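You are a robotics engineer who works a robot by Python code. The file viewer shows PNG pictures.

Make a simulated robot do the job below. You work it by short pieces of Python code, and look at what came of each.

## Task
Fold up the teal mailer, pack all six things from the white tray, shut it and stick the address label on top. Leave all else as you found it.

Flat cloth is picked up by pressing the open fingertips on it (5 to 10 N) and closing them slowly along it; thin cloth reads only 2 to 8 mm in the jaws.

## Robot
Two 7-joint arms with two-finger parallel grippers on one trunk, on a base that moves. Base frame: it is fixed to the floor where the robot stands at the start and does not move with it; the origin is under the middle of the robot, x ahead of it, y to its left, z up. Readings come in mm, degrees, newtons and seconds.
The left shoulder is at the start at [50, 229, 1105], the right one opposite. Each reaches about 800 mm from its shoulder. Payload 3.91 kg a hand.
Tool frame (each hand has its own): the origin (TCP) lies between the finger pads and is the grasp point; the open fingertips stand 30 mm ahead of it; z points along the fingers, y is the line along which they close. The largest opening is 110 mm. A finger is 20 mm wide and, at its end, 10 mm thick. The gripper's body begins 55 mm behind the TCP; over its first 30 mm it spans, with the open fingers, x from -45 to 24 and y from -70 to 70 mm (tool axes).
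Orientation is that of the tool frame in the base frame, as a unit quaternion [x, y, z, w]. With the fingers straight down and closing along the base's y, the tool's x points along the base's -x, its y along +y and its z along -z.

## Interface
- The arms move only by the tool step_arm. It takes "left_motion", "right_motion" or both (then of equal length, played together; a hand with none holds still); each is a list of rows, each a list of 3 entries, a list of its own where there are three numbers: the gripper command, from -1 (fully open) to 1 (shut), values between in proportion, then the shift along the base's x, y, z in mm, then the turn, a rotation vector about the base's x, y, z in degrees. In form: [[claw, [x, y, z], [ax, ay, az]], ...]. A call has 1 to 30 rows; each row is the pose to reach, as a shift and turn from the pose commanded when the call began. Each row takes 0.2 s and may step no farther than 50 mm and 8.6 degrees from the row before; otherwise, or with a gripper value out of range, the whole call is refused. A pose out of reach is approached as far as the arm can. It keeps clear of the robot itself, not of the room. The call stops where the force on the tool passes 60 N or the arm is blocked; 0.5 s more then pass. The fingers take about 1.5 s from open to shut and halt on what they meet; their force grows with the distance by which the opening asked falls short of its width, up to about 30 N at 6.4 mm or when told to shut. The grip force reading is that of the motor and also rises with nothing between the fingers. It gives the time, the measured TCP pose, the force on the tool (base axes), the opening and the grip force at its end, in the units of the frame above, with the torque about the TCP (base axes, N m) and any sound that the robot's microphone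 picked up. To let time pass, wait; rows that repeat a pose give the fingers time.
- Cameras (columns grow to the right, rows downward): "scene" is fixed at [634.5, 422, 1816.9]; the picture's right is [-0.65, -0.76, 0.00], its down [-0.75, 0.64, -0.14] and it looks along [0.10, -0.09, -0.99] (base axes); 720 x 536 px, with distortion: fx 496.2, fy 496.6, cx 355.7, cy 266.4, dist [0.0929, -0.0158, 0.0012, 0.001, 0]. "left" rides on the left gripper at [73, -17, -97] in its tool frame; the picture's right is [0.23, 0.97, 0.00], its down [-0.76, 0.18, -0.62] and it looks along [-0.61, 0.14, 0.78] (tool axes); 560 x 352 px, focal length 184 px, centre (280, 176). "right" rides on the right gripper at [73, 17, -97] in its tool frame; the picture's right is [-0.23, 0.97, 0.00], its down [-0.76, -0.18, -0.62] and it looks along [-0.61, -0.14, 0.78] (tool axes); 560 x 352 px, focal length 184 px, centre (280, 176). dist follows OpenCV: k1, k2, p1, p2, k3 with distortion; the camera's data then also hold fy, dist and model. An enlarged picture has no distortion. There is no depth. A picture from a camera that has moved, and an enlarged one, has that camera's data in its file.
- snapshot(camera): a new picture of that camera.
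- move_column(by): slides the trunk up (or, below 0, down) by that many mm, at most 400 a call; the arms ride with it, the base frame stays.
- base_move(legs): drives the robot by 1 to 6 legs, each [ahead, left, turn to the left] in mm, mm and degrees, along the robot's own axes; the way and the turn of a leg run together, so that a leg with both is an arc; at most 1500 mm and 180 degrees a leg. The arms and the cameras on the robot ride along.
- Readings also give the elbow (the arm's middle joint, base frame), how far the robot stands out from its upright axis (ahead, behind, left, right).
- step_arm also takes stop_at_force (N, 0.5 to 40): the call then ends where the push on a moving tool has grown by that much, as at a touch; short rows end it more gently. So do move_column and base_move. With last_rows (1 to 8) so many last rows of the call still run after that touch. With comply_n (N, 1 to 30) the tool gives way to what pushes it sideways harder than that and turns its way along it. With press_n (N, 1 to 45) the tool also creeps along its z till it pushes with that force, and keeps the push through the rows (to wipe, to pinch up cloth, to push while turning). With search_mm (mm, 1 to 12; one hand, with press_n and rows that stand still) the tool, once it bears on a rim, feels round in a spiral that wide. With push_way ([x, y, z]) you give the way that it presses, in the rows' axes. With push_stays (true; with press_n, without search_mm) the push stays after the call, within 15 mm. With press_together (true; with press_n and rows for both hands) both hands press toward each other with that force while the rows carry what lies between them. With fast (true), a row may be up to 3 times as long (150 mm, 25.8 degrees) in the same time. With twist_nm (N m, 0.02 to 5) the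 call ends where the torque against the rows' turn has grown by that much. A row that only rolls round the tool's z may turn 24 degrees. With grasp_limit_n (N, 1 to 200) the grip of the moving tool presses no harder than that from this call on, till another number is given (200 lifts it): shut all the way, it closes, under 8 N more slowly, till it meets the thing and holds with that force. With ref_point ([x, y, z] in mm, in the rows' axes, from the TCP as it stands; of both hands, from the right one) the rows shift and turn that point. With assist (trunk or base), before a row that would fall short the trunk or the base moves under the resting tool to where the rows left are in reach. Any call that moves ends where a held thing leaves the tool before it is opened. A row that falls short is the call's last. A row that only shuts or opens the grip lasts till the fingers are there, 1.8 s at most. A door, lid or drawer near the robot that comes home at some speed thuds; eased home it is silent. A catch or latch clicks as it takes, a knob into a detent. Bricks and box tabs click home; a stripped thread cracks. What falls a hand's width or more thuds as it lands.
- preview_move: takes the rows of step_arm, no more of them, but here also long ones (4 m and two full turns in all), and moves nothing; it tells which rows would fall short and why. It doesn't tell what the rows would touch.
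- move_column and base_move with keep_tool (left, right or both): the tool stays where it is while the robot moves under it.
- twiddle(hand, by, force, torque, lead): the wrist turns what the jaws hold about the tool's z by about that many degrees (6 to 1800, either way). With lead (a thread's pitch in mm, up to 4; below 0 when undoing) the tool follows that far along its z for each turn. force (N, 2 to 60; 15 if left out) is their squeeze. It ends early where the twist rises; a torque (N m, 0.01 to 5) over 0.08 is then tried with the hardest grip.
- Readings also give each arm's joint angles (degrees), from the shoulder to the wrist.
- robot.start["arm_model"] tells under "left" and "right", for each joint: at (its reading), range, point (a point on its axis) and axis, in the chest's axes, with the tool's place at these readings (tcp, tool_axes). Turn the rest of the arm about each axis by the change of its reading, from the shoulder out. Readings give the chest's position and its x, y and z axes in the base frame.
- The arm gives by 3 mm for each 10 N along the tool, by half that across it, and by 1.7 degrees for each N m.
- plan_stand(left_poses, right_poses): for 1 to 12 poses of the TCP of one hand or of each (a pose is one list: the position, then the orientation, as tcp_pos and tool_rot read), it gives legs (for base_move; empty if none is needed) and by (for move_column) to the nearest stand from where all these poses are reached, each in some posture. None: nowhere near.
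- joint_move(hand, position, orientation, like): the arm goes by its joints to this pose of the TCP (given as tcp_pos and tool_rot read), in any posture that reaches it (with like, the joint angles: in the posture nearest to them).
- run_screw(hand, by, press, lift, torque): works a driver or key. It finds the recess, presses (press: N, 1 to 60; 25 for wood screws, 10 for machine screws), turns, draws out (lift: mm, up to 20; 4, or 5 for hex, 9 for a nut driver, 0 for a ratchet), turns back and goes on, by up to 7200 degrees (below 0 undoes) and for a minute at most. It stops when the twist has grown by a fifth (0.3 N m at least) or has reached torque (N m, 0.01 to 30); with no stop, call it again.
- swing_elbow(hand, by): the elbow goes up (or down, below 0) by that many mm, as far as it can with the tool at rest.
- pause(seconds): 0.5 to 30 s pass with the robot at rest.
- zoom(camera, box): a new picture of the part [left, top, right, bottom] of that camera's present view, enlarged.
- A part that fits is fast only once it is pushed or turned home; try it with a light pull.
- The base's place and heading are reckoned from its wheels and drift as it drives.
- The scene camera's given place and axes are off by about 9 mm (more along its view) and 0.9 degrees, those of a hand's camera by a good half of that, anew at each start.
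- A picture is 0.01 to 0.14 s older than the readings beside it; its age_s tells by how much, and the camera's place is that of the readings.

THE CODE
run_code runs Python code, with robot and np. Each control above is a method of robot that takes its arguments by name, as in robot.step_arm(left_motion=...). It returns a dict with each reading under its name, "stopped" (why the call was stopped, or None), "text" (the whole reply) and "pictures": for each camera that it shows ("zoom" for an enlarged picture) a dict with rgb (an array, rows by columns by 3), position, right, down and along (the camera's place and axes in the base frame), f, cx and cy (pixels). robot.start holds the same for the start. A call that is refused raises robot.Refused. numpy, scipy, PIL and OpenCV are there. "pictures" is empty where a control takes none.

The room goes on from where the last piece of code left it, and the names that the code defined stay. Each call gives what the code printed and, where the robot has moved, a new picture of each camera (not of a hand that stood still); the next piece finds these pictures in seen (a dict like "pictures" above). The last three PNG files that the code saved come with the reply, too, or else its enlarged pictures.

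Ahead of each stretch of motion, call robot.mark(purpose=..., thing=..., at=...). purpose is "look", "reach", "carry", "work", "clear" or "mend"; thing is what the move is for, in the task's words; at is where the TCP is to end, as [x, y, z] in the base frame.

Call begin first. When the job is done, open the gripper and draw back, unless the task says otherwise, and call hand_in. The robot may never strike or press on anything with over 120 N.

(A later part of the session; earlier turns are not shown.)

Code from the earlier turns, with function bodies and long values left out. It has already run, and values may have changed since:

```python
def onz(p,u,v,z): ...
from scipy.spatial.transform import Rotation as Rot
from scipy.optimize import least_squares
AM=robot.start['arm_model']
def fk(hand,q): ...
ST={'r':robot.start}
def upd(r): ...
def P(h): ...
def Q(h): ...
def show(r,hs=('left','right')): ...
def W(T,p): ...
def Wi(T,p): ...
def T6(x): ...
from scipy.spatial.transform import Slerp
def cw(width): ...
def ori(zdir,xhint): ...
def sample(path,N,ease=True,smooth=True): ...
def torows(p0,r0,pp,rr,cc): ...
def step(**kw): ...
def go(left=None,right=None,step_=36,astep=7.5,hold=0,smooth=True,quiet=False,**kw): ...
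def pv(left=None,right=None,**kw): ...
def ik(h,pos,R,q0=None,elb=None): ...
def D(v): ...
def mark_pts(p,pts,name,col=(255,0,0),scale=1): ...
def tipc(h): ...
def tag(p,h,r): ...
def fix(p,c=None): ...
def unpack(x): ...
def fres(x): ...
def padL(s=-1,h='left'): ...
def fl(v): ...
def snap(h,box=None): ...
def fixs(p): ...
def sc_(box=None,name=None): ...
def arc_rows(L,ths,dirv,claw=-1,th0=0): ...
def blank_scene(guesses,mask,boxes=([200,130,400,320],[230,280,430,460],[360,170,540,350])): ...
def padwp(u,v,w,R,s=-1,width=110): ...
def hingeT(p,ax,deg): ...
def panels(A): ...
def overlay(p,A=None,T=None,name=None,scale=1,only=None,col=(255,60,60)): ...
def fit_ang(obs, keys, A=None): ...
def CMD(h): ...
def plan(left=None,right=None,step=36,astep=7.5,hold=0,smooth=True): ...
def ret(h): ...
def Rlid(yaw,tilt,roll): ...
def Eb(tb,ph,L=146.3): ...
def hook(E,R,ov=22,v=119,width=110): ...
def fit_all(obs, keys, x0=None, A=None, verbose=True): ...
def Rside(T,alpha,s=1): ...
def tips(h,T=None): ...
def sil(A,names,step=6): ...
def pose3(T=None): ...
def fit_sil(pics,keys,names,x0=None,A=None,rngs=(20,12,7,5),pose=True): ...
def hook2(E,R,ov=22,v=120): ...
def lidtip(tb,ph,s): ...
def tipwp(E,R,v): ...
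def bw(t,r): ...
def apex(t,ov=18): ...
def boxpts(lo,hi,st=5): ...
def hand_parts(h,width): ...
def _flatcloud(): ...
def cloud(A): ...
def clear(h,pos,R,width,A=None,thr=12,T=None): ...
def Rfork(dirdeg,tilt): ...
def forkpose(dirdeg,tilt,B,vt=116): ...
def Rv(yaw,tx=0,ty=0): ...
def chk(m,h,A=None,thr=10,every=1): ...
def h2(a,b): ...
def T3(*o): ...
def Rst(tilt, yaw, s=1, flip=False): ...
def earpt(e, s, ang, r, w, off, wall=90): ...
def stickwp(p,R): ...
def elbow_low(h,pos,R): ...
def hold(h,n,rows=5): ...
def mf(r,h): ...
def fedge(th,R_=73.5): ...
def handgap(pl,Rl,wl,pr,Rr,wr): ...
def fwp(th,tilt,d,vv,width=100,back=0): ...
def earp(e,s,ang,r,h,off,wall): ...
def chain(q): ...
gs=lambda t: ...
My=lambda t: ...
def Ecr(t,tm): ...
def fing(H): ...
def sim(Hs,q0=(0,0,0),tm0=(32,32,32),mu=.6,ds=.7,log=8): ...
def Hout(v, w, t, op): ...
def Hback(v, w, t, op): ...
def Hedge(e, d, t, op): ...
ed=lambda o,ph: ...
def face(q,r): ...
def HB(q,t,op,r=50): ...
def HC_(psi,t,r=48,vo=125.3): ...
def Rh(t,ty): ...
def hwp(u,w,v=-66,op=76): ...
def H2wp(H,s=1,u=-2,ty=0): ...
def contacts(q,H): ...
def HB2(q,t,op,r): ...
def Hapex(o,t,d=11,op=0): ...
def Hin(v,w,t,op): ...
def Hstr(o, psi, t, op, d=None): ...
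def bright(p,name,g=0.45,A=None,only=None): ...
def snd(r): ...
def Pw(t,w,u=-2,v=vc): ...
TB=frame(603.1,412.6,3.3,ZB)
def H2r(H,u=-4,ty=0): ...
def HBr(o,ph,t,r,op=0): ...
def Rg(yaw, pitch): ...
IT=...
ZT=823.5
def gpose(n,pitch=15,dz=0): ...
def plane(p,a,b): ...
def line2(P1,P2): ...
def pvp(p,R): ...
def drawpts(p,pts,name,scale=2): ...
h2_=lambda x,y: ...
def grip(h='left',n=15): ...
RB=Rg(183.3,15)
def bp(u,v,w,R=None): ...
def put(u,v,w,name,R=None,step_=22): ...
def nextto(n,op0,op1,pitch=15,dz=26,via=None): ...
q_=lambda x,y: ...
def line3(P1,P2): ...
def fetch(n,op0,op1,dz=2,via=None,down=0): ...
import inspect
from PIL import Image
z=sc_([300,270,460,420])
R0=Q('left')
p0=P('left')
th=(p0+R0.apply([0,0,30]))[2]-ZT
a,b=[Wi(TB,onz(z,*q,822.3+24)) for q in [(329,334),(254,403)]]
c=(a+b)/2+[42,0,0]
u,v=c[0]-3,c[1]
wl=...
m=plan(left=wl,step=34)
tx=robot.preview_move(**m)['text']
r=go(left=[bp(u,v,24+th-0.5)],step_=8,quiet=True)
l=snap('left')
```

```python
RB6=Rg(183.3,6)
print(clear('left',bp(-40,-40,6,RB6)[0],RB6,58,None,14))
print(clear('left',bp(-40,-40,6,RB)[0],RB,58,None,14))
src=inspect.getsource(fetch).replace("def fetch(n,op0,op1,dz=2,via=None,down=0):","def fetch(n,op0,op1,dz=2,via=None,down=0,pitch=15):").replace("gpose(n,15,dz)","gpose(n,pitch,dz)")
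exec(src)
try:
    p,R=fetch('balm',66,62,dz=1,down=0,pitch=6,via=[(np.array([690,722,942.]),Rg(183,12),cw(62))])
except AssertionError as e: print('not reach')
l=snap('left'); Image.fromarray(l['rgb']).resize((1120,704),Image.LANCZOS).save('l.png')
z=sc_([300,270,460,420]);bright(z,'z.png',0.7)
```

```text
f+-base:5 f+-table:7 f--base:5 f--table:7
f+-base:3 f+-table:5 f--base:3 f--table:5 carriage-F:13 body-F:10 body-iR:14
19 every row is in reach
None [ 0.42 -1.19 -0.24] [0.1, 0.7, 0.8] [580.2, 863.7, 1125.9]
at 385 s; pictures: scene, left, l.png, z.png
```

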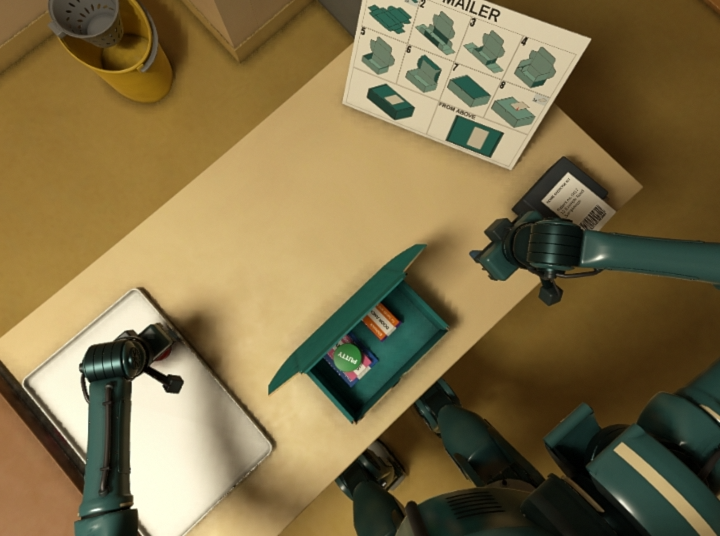

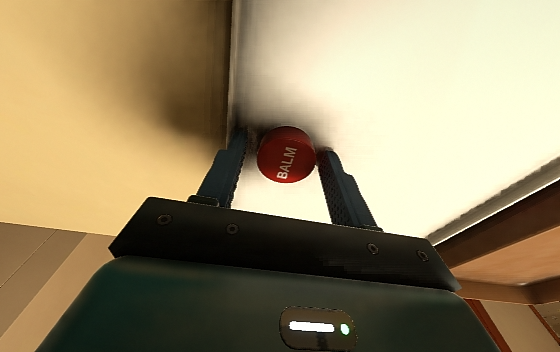

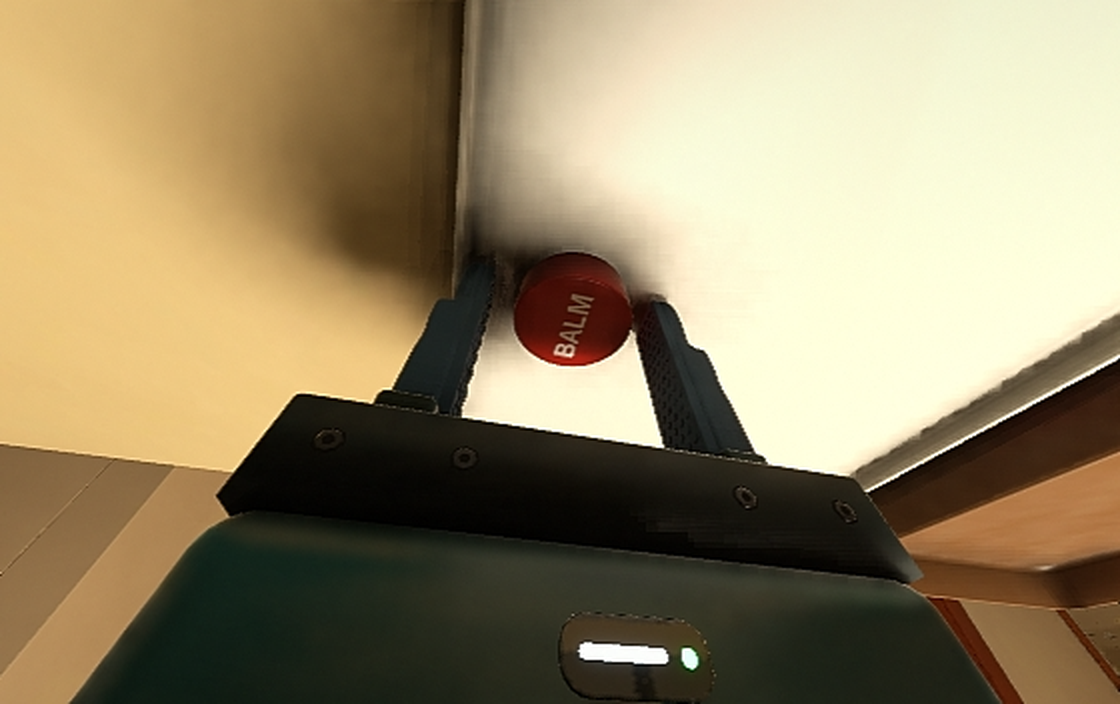

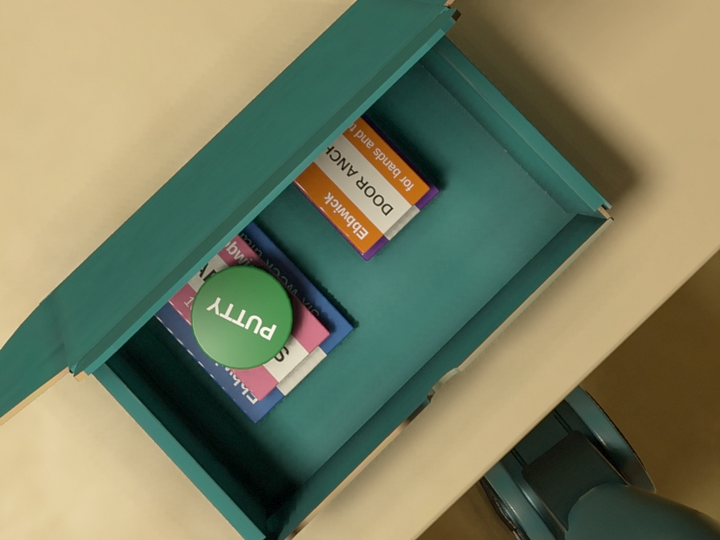

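```python
robot.mark(purpose='reach',thing='balm',at=fl(P('left')))
r=grip()
assert 35<r['left_grip_width']<47
R0=Q('left');p0=P('left');th=(p0+R0.apply([0,0,30]))[2]-ZT;print(th)
u,v=-41,-40
wl=[(p0+[-2,0,40],R0,1),(np.array([690,722,944.]),RB6,1),bp(-5,225,102,RB6),bp(-22,110,100,RB6),bp(-38,-22,90,RB6),bp(u,v,45,RB6),bp(u,v,th+10,RB6)]
m=plan(left=wl,step=34);chk(m,'left',thr=12);tx=robot.preview_move(**m)['text'];print(len(m['left_motion']),tx);assert 'every row' in tx
robot.mark(purpose='carry',thing='balm',at=fl(bp(u,v,th,RB6)[0]))
r=step(**m);print(r['stopped'],r['left_force'],r['left_grip_width'],Wi(TB,P('left')+Q('left').apply([0,0,30])).round(1))
r=go(left=[bp(u,v,th,RB6)],step_=8,quiet=True);print(r['stopped'],r['left_force'],r['left_grip_width'],Wi(TB,P('left')+Q('left').apply([0,0,30])).round(1))
l=snap('left'); Image.fromarray(l['rgb']).resize((1120,704),Image.LANCZOS).save('l.png')
```

```text
grip 44.6 14.3 [0.1, 1.1, 0.5] 385.9
5.156719263359378
22 every row is in reach
None [0.3, 0.5, -0.2] 44.6 [-40.9 -40.   15.1]
None [0.7, -0.1, -0.3] 44.6 [-39.9 -38.3   5.8]
at 392 s; pictures: scene, left, l.png
```

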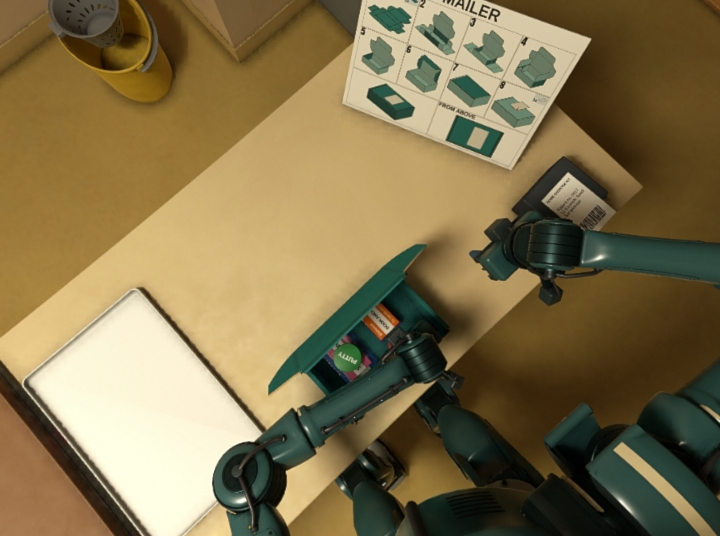

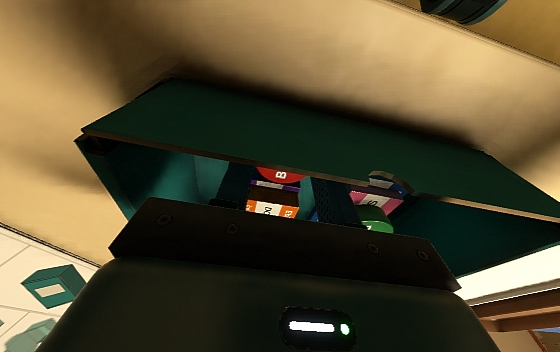

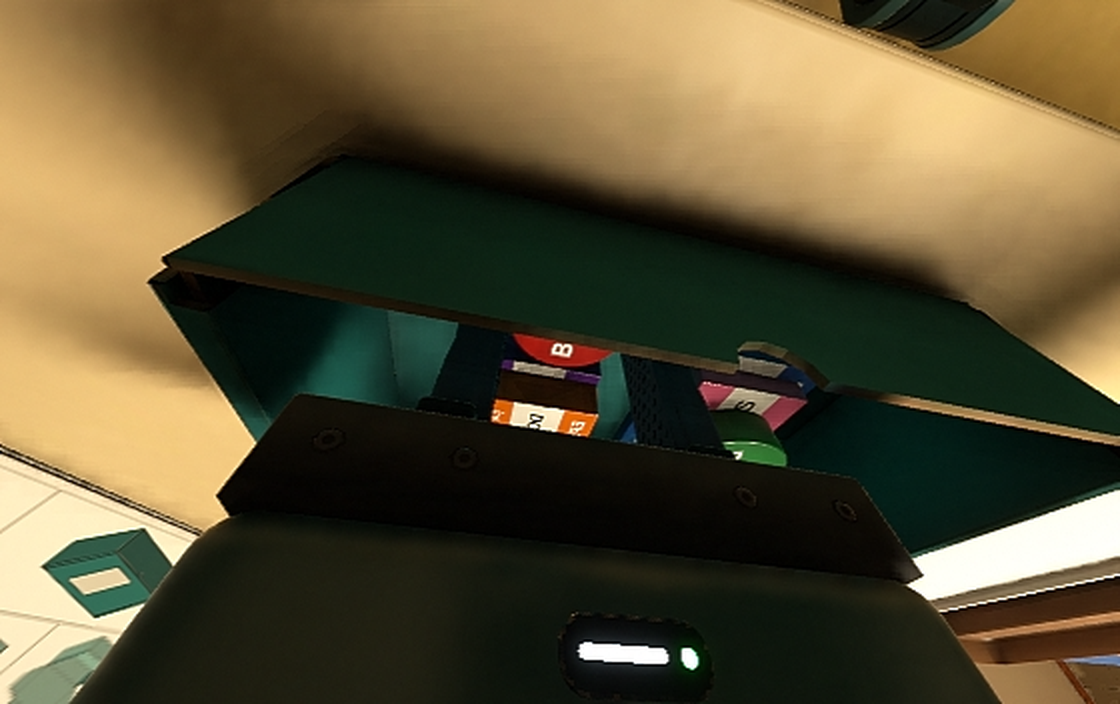

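```python
z=sc_([340,10,560,170]);Image.fromarray(z['rgb']).resize((1440,int(1440*z['rgb'].shape[0]/z['rgb'].shape[1])),Image.LANCZOS).save('card.png')
z=sc_([350,25,450,100]);Image.fromarray(z['rgb']).resize((1440,int(1440*z['rgb'].shape[0]/z['rgb'].shape[1])),Image.LANCZOS).save('card2.png')
rr=snap('right');Image.fromarray(rr['rgb']).resize((1120,704),Image.LANCZOS).save('r.png')
```

```text
at 392 s; pictures: card.png, card2.png, r.png
```

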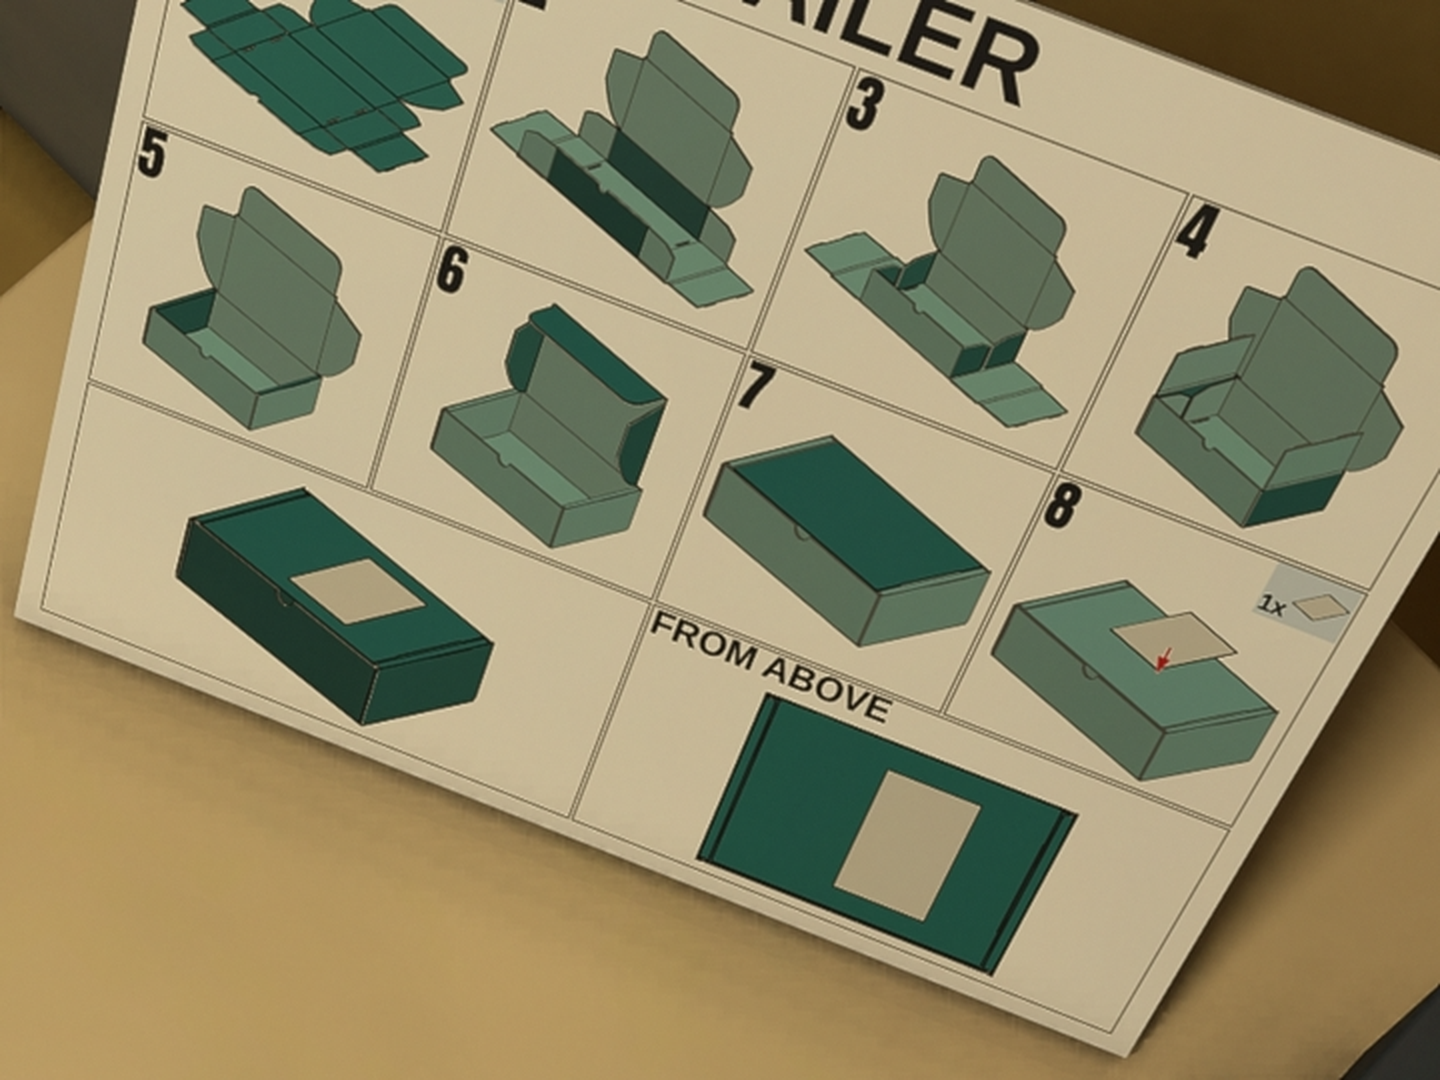

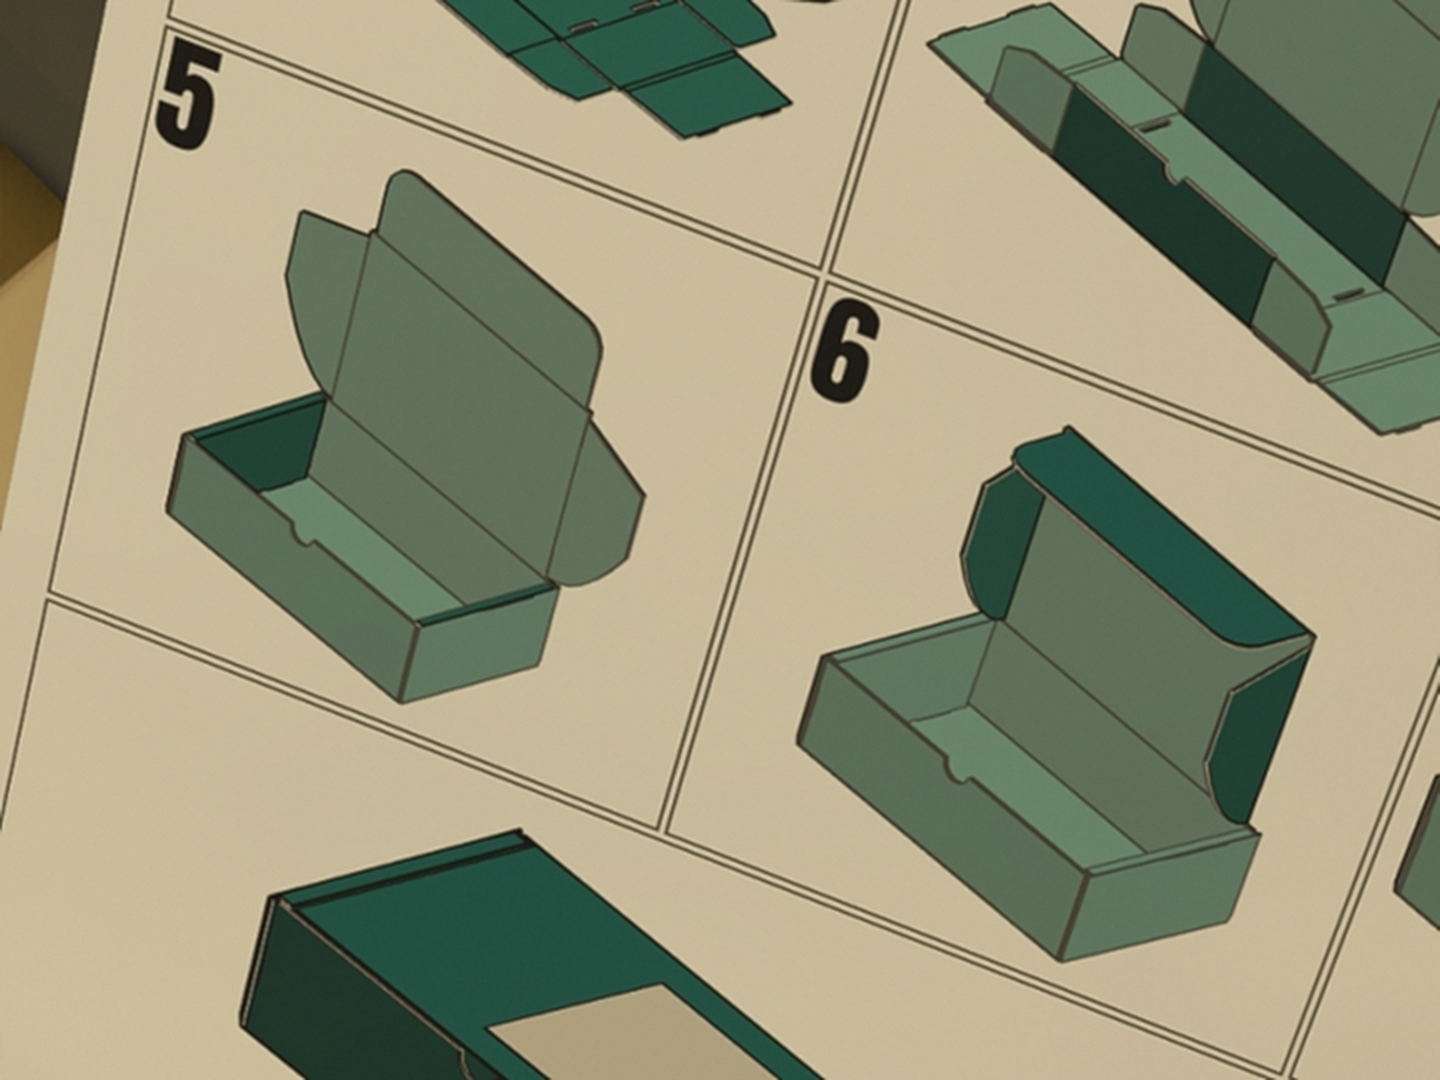

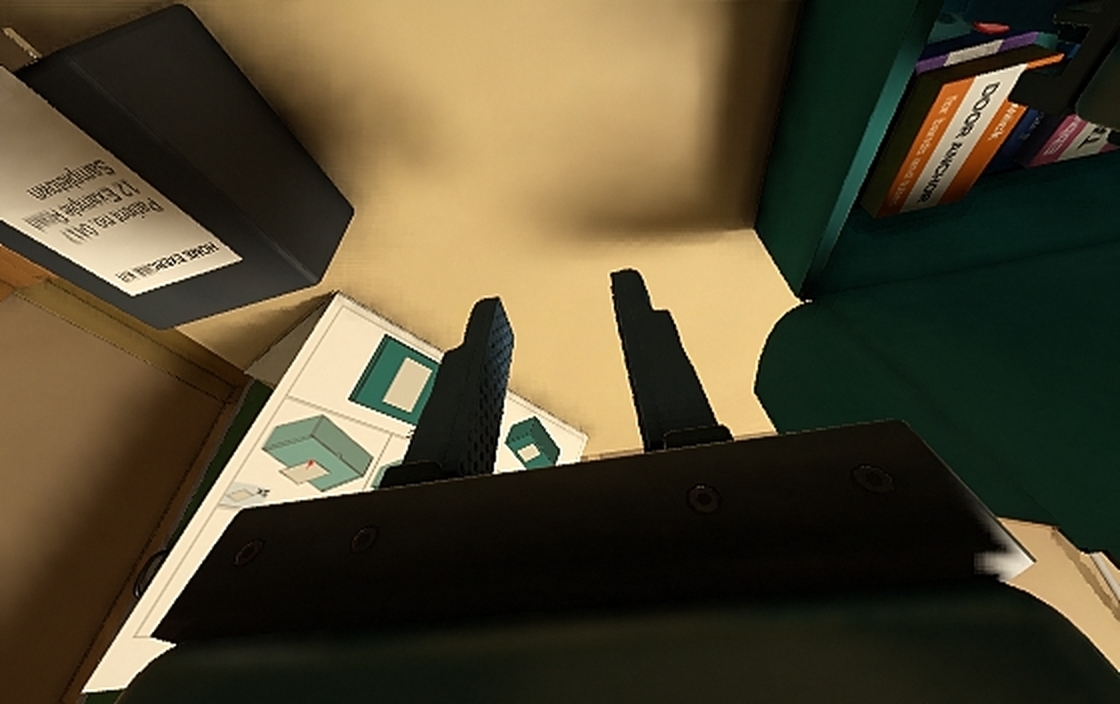

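```python
HH=np.array([85.5,0,72.3])
def es(t): t=np.radians(t);return np.array([-np.cos(t),0,np.sin(t)])
def ed_(t): t=np.radians(t);return np.array([-np.sin(t),0,-np.cos(t)])
def flapw(sg,th,ph,lam=17,cam=-1,s=112,d=30,back=0,lag=0,H=None):
    H=HH if H is None else H
    ef=lambda a:np.cos(np.radians(a))*np.array([0,sg,0])+np.sin(np.radians(a))*ed_(th)
    tip=H+s*es(th)+[0,sg*111.6,0]+d*ef(ph);l=np.radians(lam);e=ef(ph+lag)
    z=-(np.cos(l)*es(th)+np.sin(l)*e);x=cam*(-np.sin(l)*es(th)+np.cos(l)*e);R=ori(D(z),D(x))
    return W(TB,tip)-R.apply([0,0,30+back]),R
def tuckw(sg,th,ph,t=40,v=90,lam=0,back=0,lag=0,H=None):
    H=HH if H is None else H
    et=lambda a:np.cos(np.radians(a))*es(th)+np.sin(np.radians(a))*ed_(th)
    tip=H+154*es(th)+t*et(ph)+[0,sg*v,0];l=np.radians(lam);e=et(ph+lag)
    z=np.cos(l)*np.array([0,-sg,0])+np.sin(l)*e;R=ori(D(z),D(-e))
    return W(TB,tip)-R.apply([0,0,30+back]),R
def ikc(h,pos,R,c,q0):
    pl=np.array(pos)-c;Rl=R.as_matrix();rg=np.array(AM[h]['range']);mid=rg.mean(1);half=(rg[:,1]-rg[:,0])/2
    def f(q):
        p,M,pts=fk(h,q);return np.concatenate([(p-pl),200*Rot.from_matrix(M@Rl.T).as_rotvec(),0.01*(q-q0),1.5*((q-mid)/half)**6])
    s=least_squares(f,np.clip(q0,rg[:,0]+1,rg[:,1]-1),bounds=(rg[:,0],rg[:,1]))
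    pts=fk(h,s.x)[2]+c
    return s.x,np.linalg.norm(s.fun[:6]),pts
def follow(h,poses,c,q0,sub=3,verbose=False):
    q=np.array(q0,float);rg=np.array(AM[h]['range']);worst=0;mg=999;out=[]
    for (p0,r0),(p1,r1) in zip(poses[:-1],poses[1:]):
        n=max(1,int(np.degrees((r1*r0.inv()).magnitude())/20)+1)
        for t in np.arange(1,n+1)/n:
            q,e,pts=ikc(h,p0+(p1-p0)*t,Slerp([0,1],Rot.concatenate([r0,r1]))(t),c,q);worst=max(worst,e);mg=min(mg,np.minimum(q-rg[:,0],rg[:,1]-q).min())
        out.append(q.copy())
        if verbose: print('   ',q.round(0),'e%.1f'%e,'elb',pts[3].round(0),'wr',pts[5].round(0))
    return worst,mg,out
import time;t0=time.time()
for c in ([110,415,1230],):
  for cam in(-1,1):
    for h,sg in(('left',1),('right',-1)):
        ps=[(P(h),Q(h))]+[flapw(sg,*a,cam=cam) for a in[(79,0),(84,45),(79,95),(55,95),(30,93)]]
        if sg>0: ps+=[flapw(1,30,93,cam=cam,back=40)]+[tuckw(1,*a) for a in[(30,0),(30,45),(30,92),(20,92)]]
        print(c,cam,h);w,mg,_=follow(h,ps,np.array(c,float),ST['r'][h+'_joint angles'],verbose=True);print('  worst',w,'margin',mg,time.time()-t0)
```

```text
[110, 415, 1230] -1 left
    [ 78.  41. -77.  91.  83. -76. 140.] e0.0 elb [ 402.  833. 1184.] wr [ 615.  622. 1211.]
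    [  41.   10.  -19.  100.   29. -113.  167.] e0.0 elb [ 375.  692. 1011.] wr [ 578.  592. 1208.]
    [  28.  -23.   -2.  110.  -25. -109.  172.] e40.5 elb [311. 522. 987.] wr [ 527.  545. 1194.]
    [ -4. -23. -10. 128. -19. -72. 172.] e37.5 elb [162. 520. 945.] wr [ 418.  545. 1101.]
    [-26. -23. -10. 119. -14. -17. 172.] e16.2 elb [ 54. 520. 966.] wr [355. 527. 971.]
    [-35. -23. -13. 125. -16. -15. 172.] e15.9 elb [ 15. 519. 985.] wr [316. 524. 980.]
    [  18.  -23.   43.   81.   62. -115.  172.] e142.4 elb [266. 536. 959.] wr [513. 693. 893.]
    [  11.  -14.   28.   95.   77. -115.  172.] e7.1 elb [234. 579. 935.] wr [499. 719. 956.]
    [  8.  21.  -9.  87. 112. -79. 120.] e0.0 elb [220. 752. 945.] wr [519. 721. 936.]
    [  7.  21. -10.  83. 112. -80. 105.] e0.0 elb [217. 750. 943.] wr [514. 720. 909.]
  worst 142.423436559672 margin 3.552713678800501e-15 2.2885451316833496
[110, 415, 1230] -1 right
    [ 87.  38. -89.  84. -87.  70. -50.] e0.0 elb [ 416.   10. 1217.] wr [ 639.  211. 1211.]
    [ 87.  40. -89.  95. -99.  68.   7.] e0.0 elb [ 410.    2. 1216.] wr [ 599.  236. 1208.]
    [  90.   34.  -96.  105. -119.   76.   79.] e0.0 elb [ 429.   31. 1226.] wr [ 541.  308. 1193.]
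    [  94.   33. -120.  124. -158.   76.  115.] e0.0 elb [ 430.   32. 1237.] wr [ 433.  302. 1105.]
    [  95.    2. -147.  118. -164.  100.  153.] e39.4 elb [ 471.  185. 1238.] wr [373. 339. 999.]
  worst 39.40562114185712 margin 2.842170943040401e-14 3.1874332427978516
[110, 415, 1230] 1 left
    [ 84.  42. -85.  91.  87. -71. -40.] e0.0 elb [ 403.  835. 1205.] wr [ 615.  622. 1211.]
    [ 84.  42. -86. 100.  75. -72.  17.] e0.0 elb [ 403.  836. 1205.] wr [ 578.  592. 1208.]
    [ 87.  33. -93. 108.  58. -82.  86.] e0.0 elb [ 430.  797. 1216.] wr [ 529.  514. 1193.]
    [  78.   34. -104.  124.   19.  -90.  108.] e0.0 elb [ 421.  801. 1171.] wr [ 421.  508. 1105.]
    [ 40.  34. -93. 118. -38. -90. 100.] e0.0 elb [ 331.  803. 1025.] wr [357. 508. 974.]
    [ 24.  34. -81. 123. -48. -88.  89.] e0.0 elb [271. 802. 987.] wr [318. 505. 983.]
    [  86.   52. -132.  100. -146.  -53.  150.] e0.0 elb [ 360.  880. 1202.] wr [503. 720. 992.]
    [  79.   51. -129.   96. -148.  -54.  103.] e0.0 elb [ 361.  875. 1179.] wr [499. 720. 961.]
    [  76.   46. -128.   87. -147.  -58.   57.] e0.0 elb [ 375.  857. 1162.] wr [519. 721. 936.]
    [  72.   44. -128.   83. -147.  -60.   44.] e0.0 elb [ 378.  848. 1145.] wr [514. 720. 909.]
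  worst 0.0173960599257073 margin 15.153034189616704 5.286544561386108
[110, 415, 1230] 1 right
    [ 123.   26. -147.  106. -111.   20. -172.] e81.5 elb [ 407.   60. 1371.] wr [ 552.  232. 1171.]
    [ 101.   38. -109.   95.  -90.   56. -172.] e0.0 elb [ 412.   10. 1273.] wr [ 599.  236. 1208.]
    [  94.   33. -102.  105. -117.   73. -100.] e0.0 elb [ 430.   33. 1245.] wr [ 541.  308. 1193.]
    [  94.   33. -121.  124. -158.   76.  -64.] e0.0 elb [ 430.   33. 1240.] wr [ 433.  302. 1105.]
    [  95.    2. -147.  118. -164.  101.  -27.] e39.4 elb [ 471.  185. 1238.] wr [373. 339. 999.]
  worst 81.47907581614696 margin 2.842170943040401e-14 6.334764719009399
at 392 s; pictures: none, as the robot has not moved
```

```python
def prev(seqs,sh=(0,0,0),cl=0.5):
    m={}
    for h,ps in seqs.items():
        p0,r0=P(h),Q(h);m[h+'_motion']=[[cl,fl(np.array(p)-np.array(sh)*(0 if len(w)>2 and w[2]=='abs' else 1)-p0),fl(np.degrees((R*r0.inv()).as_rotvec()))] for w in ps for p,R in [w[:2]]]
    return robot.preview_move(**m)['text']
def seqs(h,cam,lam=17,the=30,tuck=True):
    sg=1 if h=='left' else -1
    ps=[]
    if sg>0: ps+=[(P(h)+[0,0,110],Q(h),'abs')]
    ps+=[flapw(sg,79,0,lam,cam,back=45)]+[flapw(sg,*a,lam,cam) for a in[(79,0),(84,30),(84,60),(79,95),(65,95),(50,95),(40,95),(the,93)]]+[flapw(sg,the,93,lam,cam,back=45)]
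    if sg>0 and tuck: ps+=[tuckw(1,the,0,back=45)]+[tuckw(1,*a) for a in[(the,0),(the,45),(the,92),(20,92)]]+[tuckw(1,20,92,back=50)]
    return ps
for sh in [(-150,-95,0),(-150,-95,-100),(-220,-95,-60),(-150,-150,-60)]:
    for h,cam,lam in[('left',1,17),('right',-1,8)]:
        print(sh,h,cam,prev({h:seqs(h,cam,lam)},sh)[:420])
```

```text
(-150, -95, 0) left 1 every row is in reach
(-150, -95, 0) right -1 right hand would fall short: row 5, 6, 7, 8, 9, 10 (row 5: joint 7 at its end (1 is at the shoulder); short by 10.0 mm and 117.0 degrees; the last pose is in reach with the trunk moved by -350.0 mm; with assist the robot looks for a place from which the rows are in reach)
(-150, -95, -100) left 1 every row is in reach
(-150, -95, -100) right -1 right hand would fall short: row 5, 6, 7, 8, 9, 10 (row 5: joint 7 at its end (1 is at the shoulder); short by 10.0 mm and 123.0 degrees; the last pose is in reach with the trunk moved by -250.0 mm; with assist the robot looks for a place from which the rows are in reach)
(-220, -95, -60) left 1 every row is in reach
(-220, -95, -60) right -1 right hand would fall short: row 5, 6, 7, 8, 9, 10 (row 5: joint 7 at its end (1 is at the shoulder); short by 11.0 mm and 134.0 degrees; the last pose is in reach with the trunk moved by -50.0 mm; with assist the robot looks for a place from which the rows are in reach)
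(-150, -150, -60) left 1 left hand would fall short: row 14 (row 14: joint 6, 7 at its end (1 is at the shoulder); short by 19.0 mm and 214.0 degrees; another posture of the arm reaches the last pose; with assist the robot looks for a place from which the rows are in reach)
(-150, -150, -60) right -1 right hand would fall short: row 5, 6, 7, 8, 9, 10 (row 5: joint 7 at its end (1 is at the shoulder); short by 10.0 mm and 117.0 degrees; the last pose is in reach with the trunk moved by -100.0 mm; with assist the robot looks for a place from which the rows are in reach)
at 392 s; pictures: scene
```

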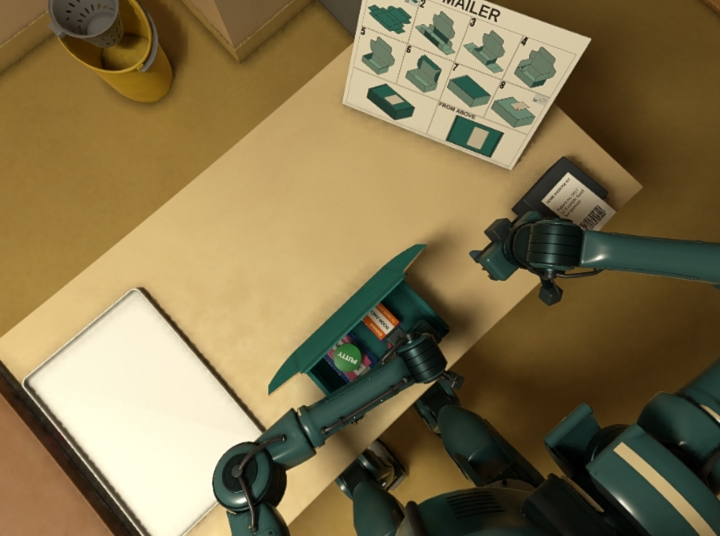

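```python
def prev(seqs,sh=(0,0,0),cl=0.5):
    m={}
    for h,ps in seqs.items():
        p0,r0=P(h),Q(h);rows=[];last=np.zeros(3)
        for w in ps:
            p,R=w[:2];rv=np.degrees((R*r0.inv()).as_rotvec());n=np.linalg.norm(rv)
            if n>1: 
                alt=rv/n*(n-360)
                if np.linalg.norm(alt-last)<np.linalg.norm(rv-last): rv=alt
            last=rv;rows.append([cl,fl(np.array(p)-np.array(sh)*(0 if len(w)>2 and w[2]=='abs' else 1)-p0),fl(rv)])
        m[h+'_motion']=rows
    return robot.preview_move(**m)['text']
for sh in [(-150,-95,0),(-150,-95,-100),(-220,-95,-60),(-150,-150,-60),(-150,-95,-200)]:
    for h,cam,lam in[('left',1,17),('right',-1,8),('right',-1,15)]:
        print(sh,h,cam,lam,prev({h:seqs(h,cam,lam)},sh)[:330])
```

```text
(-150, -95, 0) left 1 17 every row is in reach
(-150, -95, 0) right -1 8 right hand would fall short: row 8, 9, 10 (row 8: the arm would meet the other arm; short by 25.0 mm and 13.0 degrees; the last pose is in reach with the trunk moved by -350.0 mm; with assist the robot looks for a place from which the rows are in reach)
(-150, -95, 0) right -1 15 right hand would fall short: row 7, 8, 9, 10 (row 7: the arm would meet the other arm; short by 12.0 mm and 5.0 degrees; the last pose is in reach with the trunk moved by -350.0 mm; with assist the robot looks for a place from which the rows are in reach)
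(-150, -95, -100) left 1 17 every row is in reach
(-150, -95, -100) right -1 8 right hand would fall short: row 9, 10 (row 9: the arm would meet the other arm; short by 11.0 mm and 4.0 degrees; the last pose is in reach with the trunk moved by -250.0 mm; with assist the robot looks for a place from which the rows are in reach)
(-150, -95, -100) right -1 15 right hand would fall short: row 9, 10 (row 9: the arm would meet the other arm; short by 22.0 mm and 12.0 degrees; the last pose is in reach with the trunk moved by -250.0 mm; with assist the robot looks for a place from which the rows are in reach)
(-220, -95, -60) left 1 17 every row is in reach
(-220, -95, -60) right -1 8 right hand would fall short: row 9, 10 (row 9: joint 3, 5 at its end (1 is at the shoulder); short by 12.0 mm and 5.0 degrees; the last pose is in reach with the trunk moved by -50.0 mm; with assist the robot looks for a place from which the rows are in reach)
(-220, -95, -60) right -1 15 right hand would fall short: row 9, 10 (row 9: joint 3, 5 at its end (1 is at the shoulder); short by 24.0 mm and 13.0 degrees; the last pose is in reach with the trunk moved by -100.0 mm; with assist the robot looks for a place from which the rows are in reach)
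(-150, -150, -60) left 1 17 every row is in reach
(-150, -150, -60) right -1 8 right hand would fall short: row 8, 9, 10 (row 8: the arm would meet the other arm; short by 7.0 mm and 3.0 degrees; the last pose is in reach with the trunk moved by -100.0 mm; with assist the robot looks for a place from which the rows are in reach)
(-150, -150, -60) right -1 15 right hand would fall short: row 8, 9, 10 (row 8: the arm would meet the other arm; short by 18.0 mm and 10.0 degrees; the last pose is in reach with the trunk moved by -150.0 mm; with assist the robot looks for a place from which the rows are in reach)
(-150, -95, -200) left 1 17 left hand would fall short: row 11, 12, 13, 14 (row 11: joint 4, 6 at its end (1 is at the shoulder); short by 24.0 mm and 0.0 degrees; another posture of the arm reaches the last pose; with assist the robot looks for a place from which the rows are in reach)
(-150, -95, -200) right -1 8 right hand would fall short: row 10 (row 10: joint 4 at its end (1 is at the shoulder); short by 30.0 mm and 0.0 degrees; the last pose is in reach with the trunk moved by -150.0 mm; with assist the robot looks for a place from which the rows are in reach)
(-150, -95, -200) right -1 15 right hand would fall short: row 10 (row 10: joint 4, 5 at its end (1 is at the shoulder); short by 35.0 mm and 0.0 degrees; the last pose is in reach with the trunk moved by -150.0 mm; with assist the robot looks for a place from which the rows are in reach)
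at 392 s; pictures: scene
```

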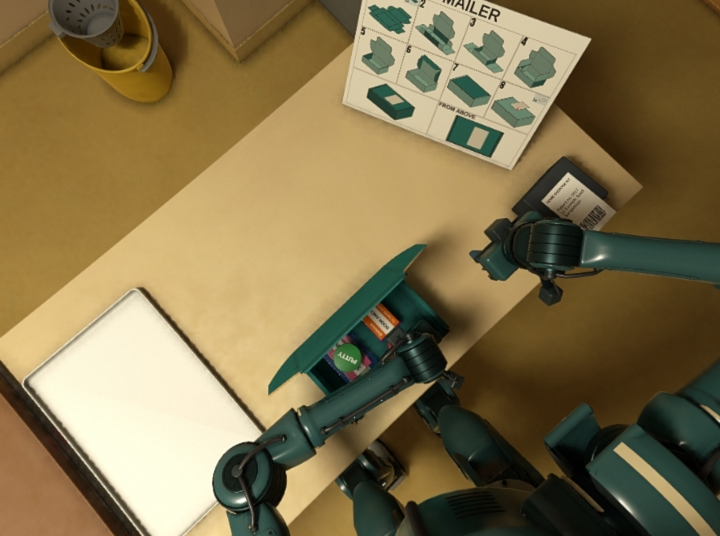

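```python
def both(lamR=10,the=30,lamL=17):
    L=seqs('left',1,lamL,the);Rr=seqs('right',-1,lamR,the)
    Rr=[(P('right'),Q('right'),'abs')]+Rr
    n=len(Rr)
    # right keeps its grip while the left goes to the tuck
    Rr=Rr[:-1]+[Rr[-2]]*3+[Rr[-1]]+[(Rr[-1][0]+[-20,-120,60],Rr[-1][1])]
    L=L[:13]+[L[12]]*2+L[13:]
    Rr+=[Rr[-1]]*(len(L)-len(Rr))
    return {'left':L,'right':Rr}
for sh in [(-200,-95,-100),(-200,-95,-150),(-200,-130,-130),(-240,-95,-130),(-240,-130,-160),(-200,-95,-200),(-170,-95,-150)]:
    print(sh,prev(both(),sh)[:500])
```

```text
(-200, -95, -100) right hand would fall short: row 10, 11, 12, 13, 14, 15, 16, 17, 18, 19 (row 10: joint 3, 5 at its end (1 is at the shoulder); short by 7.0 mm and 3.0 degrees; the last pose is in reach with the trunk moved by 50.0 mm; with assist the robot looks for a place from which the rows are in reach)
(-200, -95, -150) right hand would fall short: row 15, 16, 17, 18, 19 (row 15: joint 3, 4, 5 at its end (1 is at the shoulder); short by 88.0 mm and 0.0 degrees; the last pose is in reach with the trunk moved by -150.0 mm; with assist the robot looks for a place from which the rows are in reach)
(-200, -130, -130) right hand would fall short: row 15, 16, 17, 18, 19 (row 15: joint 4, 5 at its end (1 is at the shoulder); short by 57.0 mm and 0.0 degrees; the last pose is in reach with the trunk moved by -150.0 mm; with assist the robot looks for a place from which the rows are in reach)
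(-240, -95, -130) right hand would fall short: row 15, 16 (row 15: joint 3, 5 at its end (1 is at the shoulder); short by 113.0 mm and 0.0 degrees; another posture of the arm reaches the last pose; with assist the robot looks for a place from which the rows are in reach)
(-240, -130, -160) left hand would fall short: row 12 (row 12: joint 3, 7 at its end (1 is at the shoulder); short by 11.0 mm and 14.0 degrees; another posture of the arm reaches the last pose; with assist the robot looks for a place from which the rows are in reach)
(-200, -95, -200) left hand would fall short: row 12 (row 12: joint 4 at its end (1 is at the shoulder); short by 64.0 mm and 99.0 degrees; another posture of the arm reaches the last pose; with assist the robot looks for a place from which the rows are in reach)
right hand would fall short: row 15, 16, 17, 18, 19 (row 15: joint 4 at its end (1 is at the shoulder); short by 98.0 mm and 0.0 degrees; the last pose is in reach with the trunk moved by -100.0 mm; with assist the robot looks for a place from which the 
(-170, -95, -150) left hand would fall short: row 12 (row 12: joint 4 at its end (1 is at the shoulder); short by 71.0 mm and 108.0 degrees; another posture of the arm reaches the last pose; with assist the robot looks for a place from which the rows are in reach)
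right hand would fall short: row 15, 16, 17, 18, 19 (row 15: joint 4 at its end (1 is at the shoulder); short by 136.0 mm and 0.0 degrees; the last pose is in reach with the trunk moved by -150.0 mm; with assist the robot looks for a place from which th
at 392 s; pictures: scene
```

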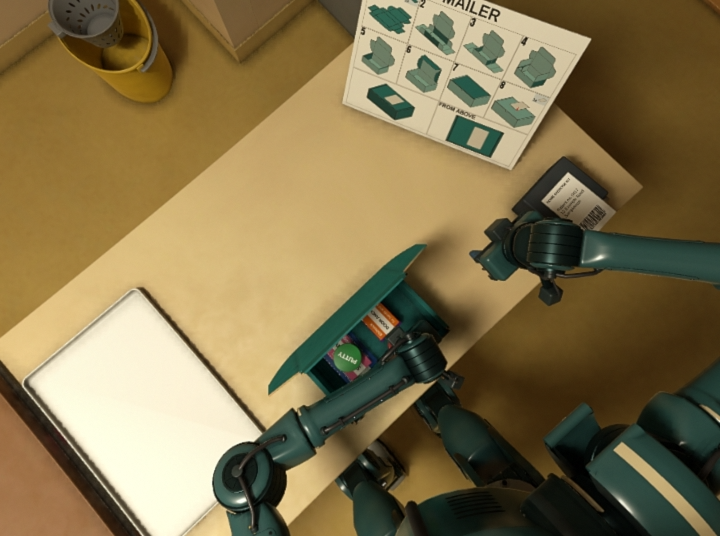

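```python
robot.mark(purpose='clear',thing='balm',at=fl(bp(-36,10,125,RB6)[0]))
r=step(left_motion=[[cw(58),[0,0,-0.5],[0,0,0]]])
f_=lambda w_,op:(w_[0],w_[1],cw(op))
wl=[f_(bp(-40,-38,45,RB6),58),f_(bp(-40,-30,92,RB6),58),f_(bp(-45,60,135,Rg(160,6)),45),f_(bp(-45,190,170,Rg(125,10)),40)]
m=plan(left=wl,step=38);chk(m,'left',thr=12);tx=robot.preview_move(**m)['text'];print(len(m['left_motion']),tx);assert 'every row' in tx
r=step(**m);show(r,['left'])
z=sc_([300,270,460,420]);bright(z,'z.png',0.7)
robot.mark(purpose='reach',thing='mailer lid',at=fl(P('left')+[-150,-95,0]))
r=robot.base_move(legs=[[-150,-95,0]]);upd(r);show(r);print(r['robot x, y, heading'],r['chest position'])
```

```text
13 every row is in reach
t 395.5 stopped None
  left [ 544.   604.8 1021.9] z [0.099, -0.141, -0.985] x [-0.565, 0.807, -0.173] F [0.1, 0.7, -0.3] w 40.0 gf 0.0 q [77.2, 40.7, -83.0, 141.3, 75.8, -89.6, 44.1]
t 396.9 stopped None
  left [ 390.9  507.6 1023. ] z [0.104, -0.137, -0.985] x [-0.563, 0.809, -0.172] F [-0.2, -0.7, 1.3] w 40.0 gf 0.1 q [77.2, 40.6, -83.0, 141.3, 75.7, -89.7, 44.2]
  right [445.2  57.4 985.6] z [0.25, 0.015, -0.968] x [-0.967, -0.056, -0.25] F [-1.2, -0.9, 0.2] w 40.1 gf 0.0 q [96.2, 93.3, -109.7, 133.1, -108.9, 69.2, -140.2]
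[113.1, 416.4, -0.1] [108.8, 413.6, 1228.9]
at 397 s; pictures: scene, right, left, z.png
```

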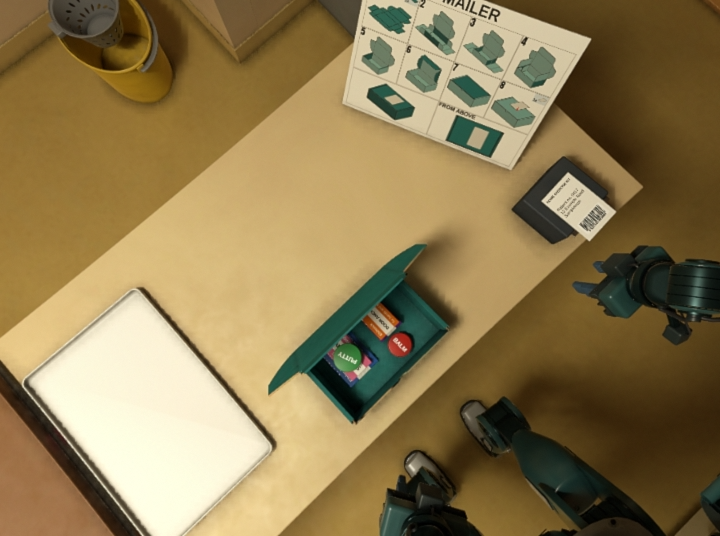

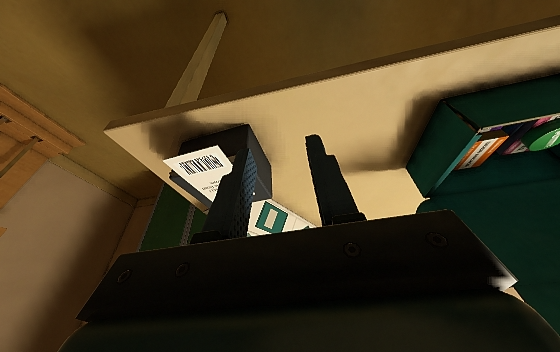

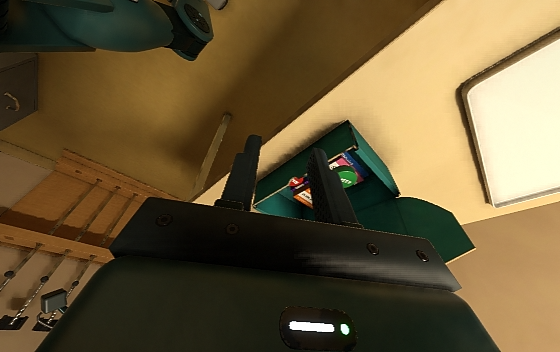

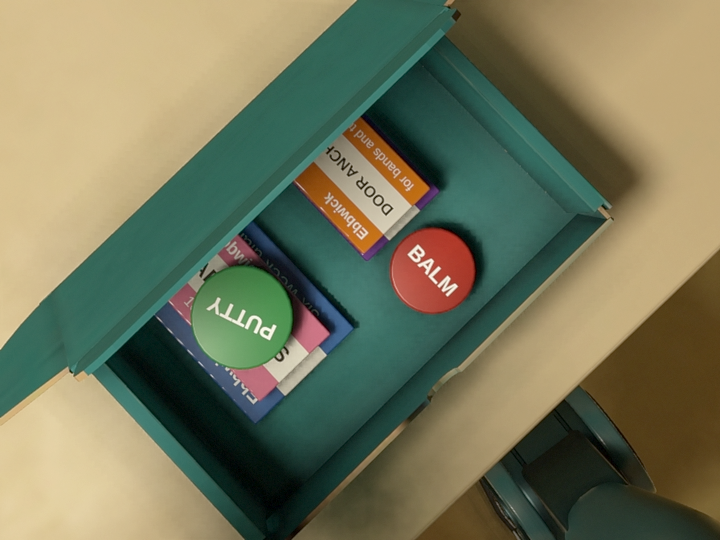

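```python
LAB_s2=sc_([500,145,630,255]);LAB_r2=snap('right',[140,110,300,230]);Image.fromarray(LAB_s2['rgb']).save('ls.png');bright(LAB_r2,'lr.png',0.7)
c=np.array(ST['r']['chest position'])
pre,Rp=flapw(-1,79,0,17,1,back=75)
q1,e,pts=ikc('right',pre,Rp,c,np.array([90,42,-88,91,87,-71,-40.]));print(pre,q1.round(0),e)
q0=np.array(ST['r']['right_joint angles'])
for qq in (q1,):
  for t in np.linspace(0,1,13):
    p,M,pts=fk('right',q0+(qq-q0)*t);print((p+c).round(0),M[:,2].round(2),M[:,0].round(2),clear('right',p+c,Rot.from_matrix(M),40,None,40))
ps=[(pre,Rp)]+[flapw(-1,*a,17,1) for a in[(79,0),(84,45),(79,95),(55,95),(30,93)]]+[flapw(-1,30,93,17,1,back=45)]
follow('right',ps,c,q1,verbose=True);
```

```text
[ 657.91  245.68 1103.11] [ 94.  42. -86.  87.  98. -77. -50.] 0.0012982777091418978
[444.  54. 985.] [ 0.25  0.01 -0.97] [-0.97 -0.06 -0.25] 
[ 468.  116. 1002.] [ 0.25  0.33 -0.91] [-0.96  0.18 -0.2 ] 
[ 499.  169. 1039.] [ 0.29  0.59 -0.75] [-0.91  0.41 -0.03] 
[ 538.  206. 1088.] [ 0.38  0.75 -0.54] [-0.79  0.57  0.24] 
[ 583.  224. 1139.] [ 0.5   0.81 -0.32] [-0.6   0.59  0.55] 
[ 632.  223. 1182.] [ 0.64  0.75 -0.14] [-0.35  0.45  0.82] 
[ 679.  208. 1208.] [ 0.79  0.62 -0.06] [-0.08  0.19  0.98] 
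[ 719.  189. 1213.] [ 0.89  0.44 -0.08] [ 0.16 -0.14  0.98] 
[ 744.  173. 1198.] [ 0.93  0.29 -0.22] [ 0.34 -0.47  0.81] 
[ 752.  170. 1168.] [ 0.88  0.19 -0.43] [ 0.42 -0.74  0.53] 
[ 739.  183. 1135.] [ 0.73  0.16 -0.66] [ 0.39 -0.9   0.21] 
[ 706.  210. 1110.] [ 0.48  0.21 -0.85] [ 0.27 -0.96 -0.09] 
[ 658.  246. 1103.] [ 0.17  0.3  -0.94] [ 0.11 -0.95 -0.29] 
    [ 87.  38. -88.  84.  93. -70. -50.] e0.0 elb [ 415.   10. 1214.] wr [ 639.  211. 1211.]
    [ 86.  40. -88.  95.  80. -69.   7.] e0.0 elb [ 410.    2. 1211.] wr [ 599.  236. 1208.]
    [ 86.  34. -91. 105.  59. -79.  77.] e0.0 elb [ 427.   30. 1208.] wr [ 541.  308. 1193.]
    [ 73.  39. -98. 124.  16. -82.  97.] e0.0 elb [ 401.    6. 1152.] wr [ 433.  302. 1105.]
    [ 45.  39. -96. 118. -36. -82. 103.] e0.0 elb [ 337.    5. 1049.] wr [369. 295. 974.]
    [ 34.  41. -90. 125. -43. -84.  96.] e0.0 elb [ 297.   -4. 1024.] wr [325. 293. 984.]
at 397 s; pictures: ls.png, lr.png
```

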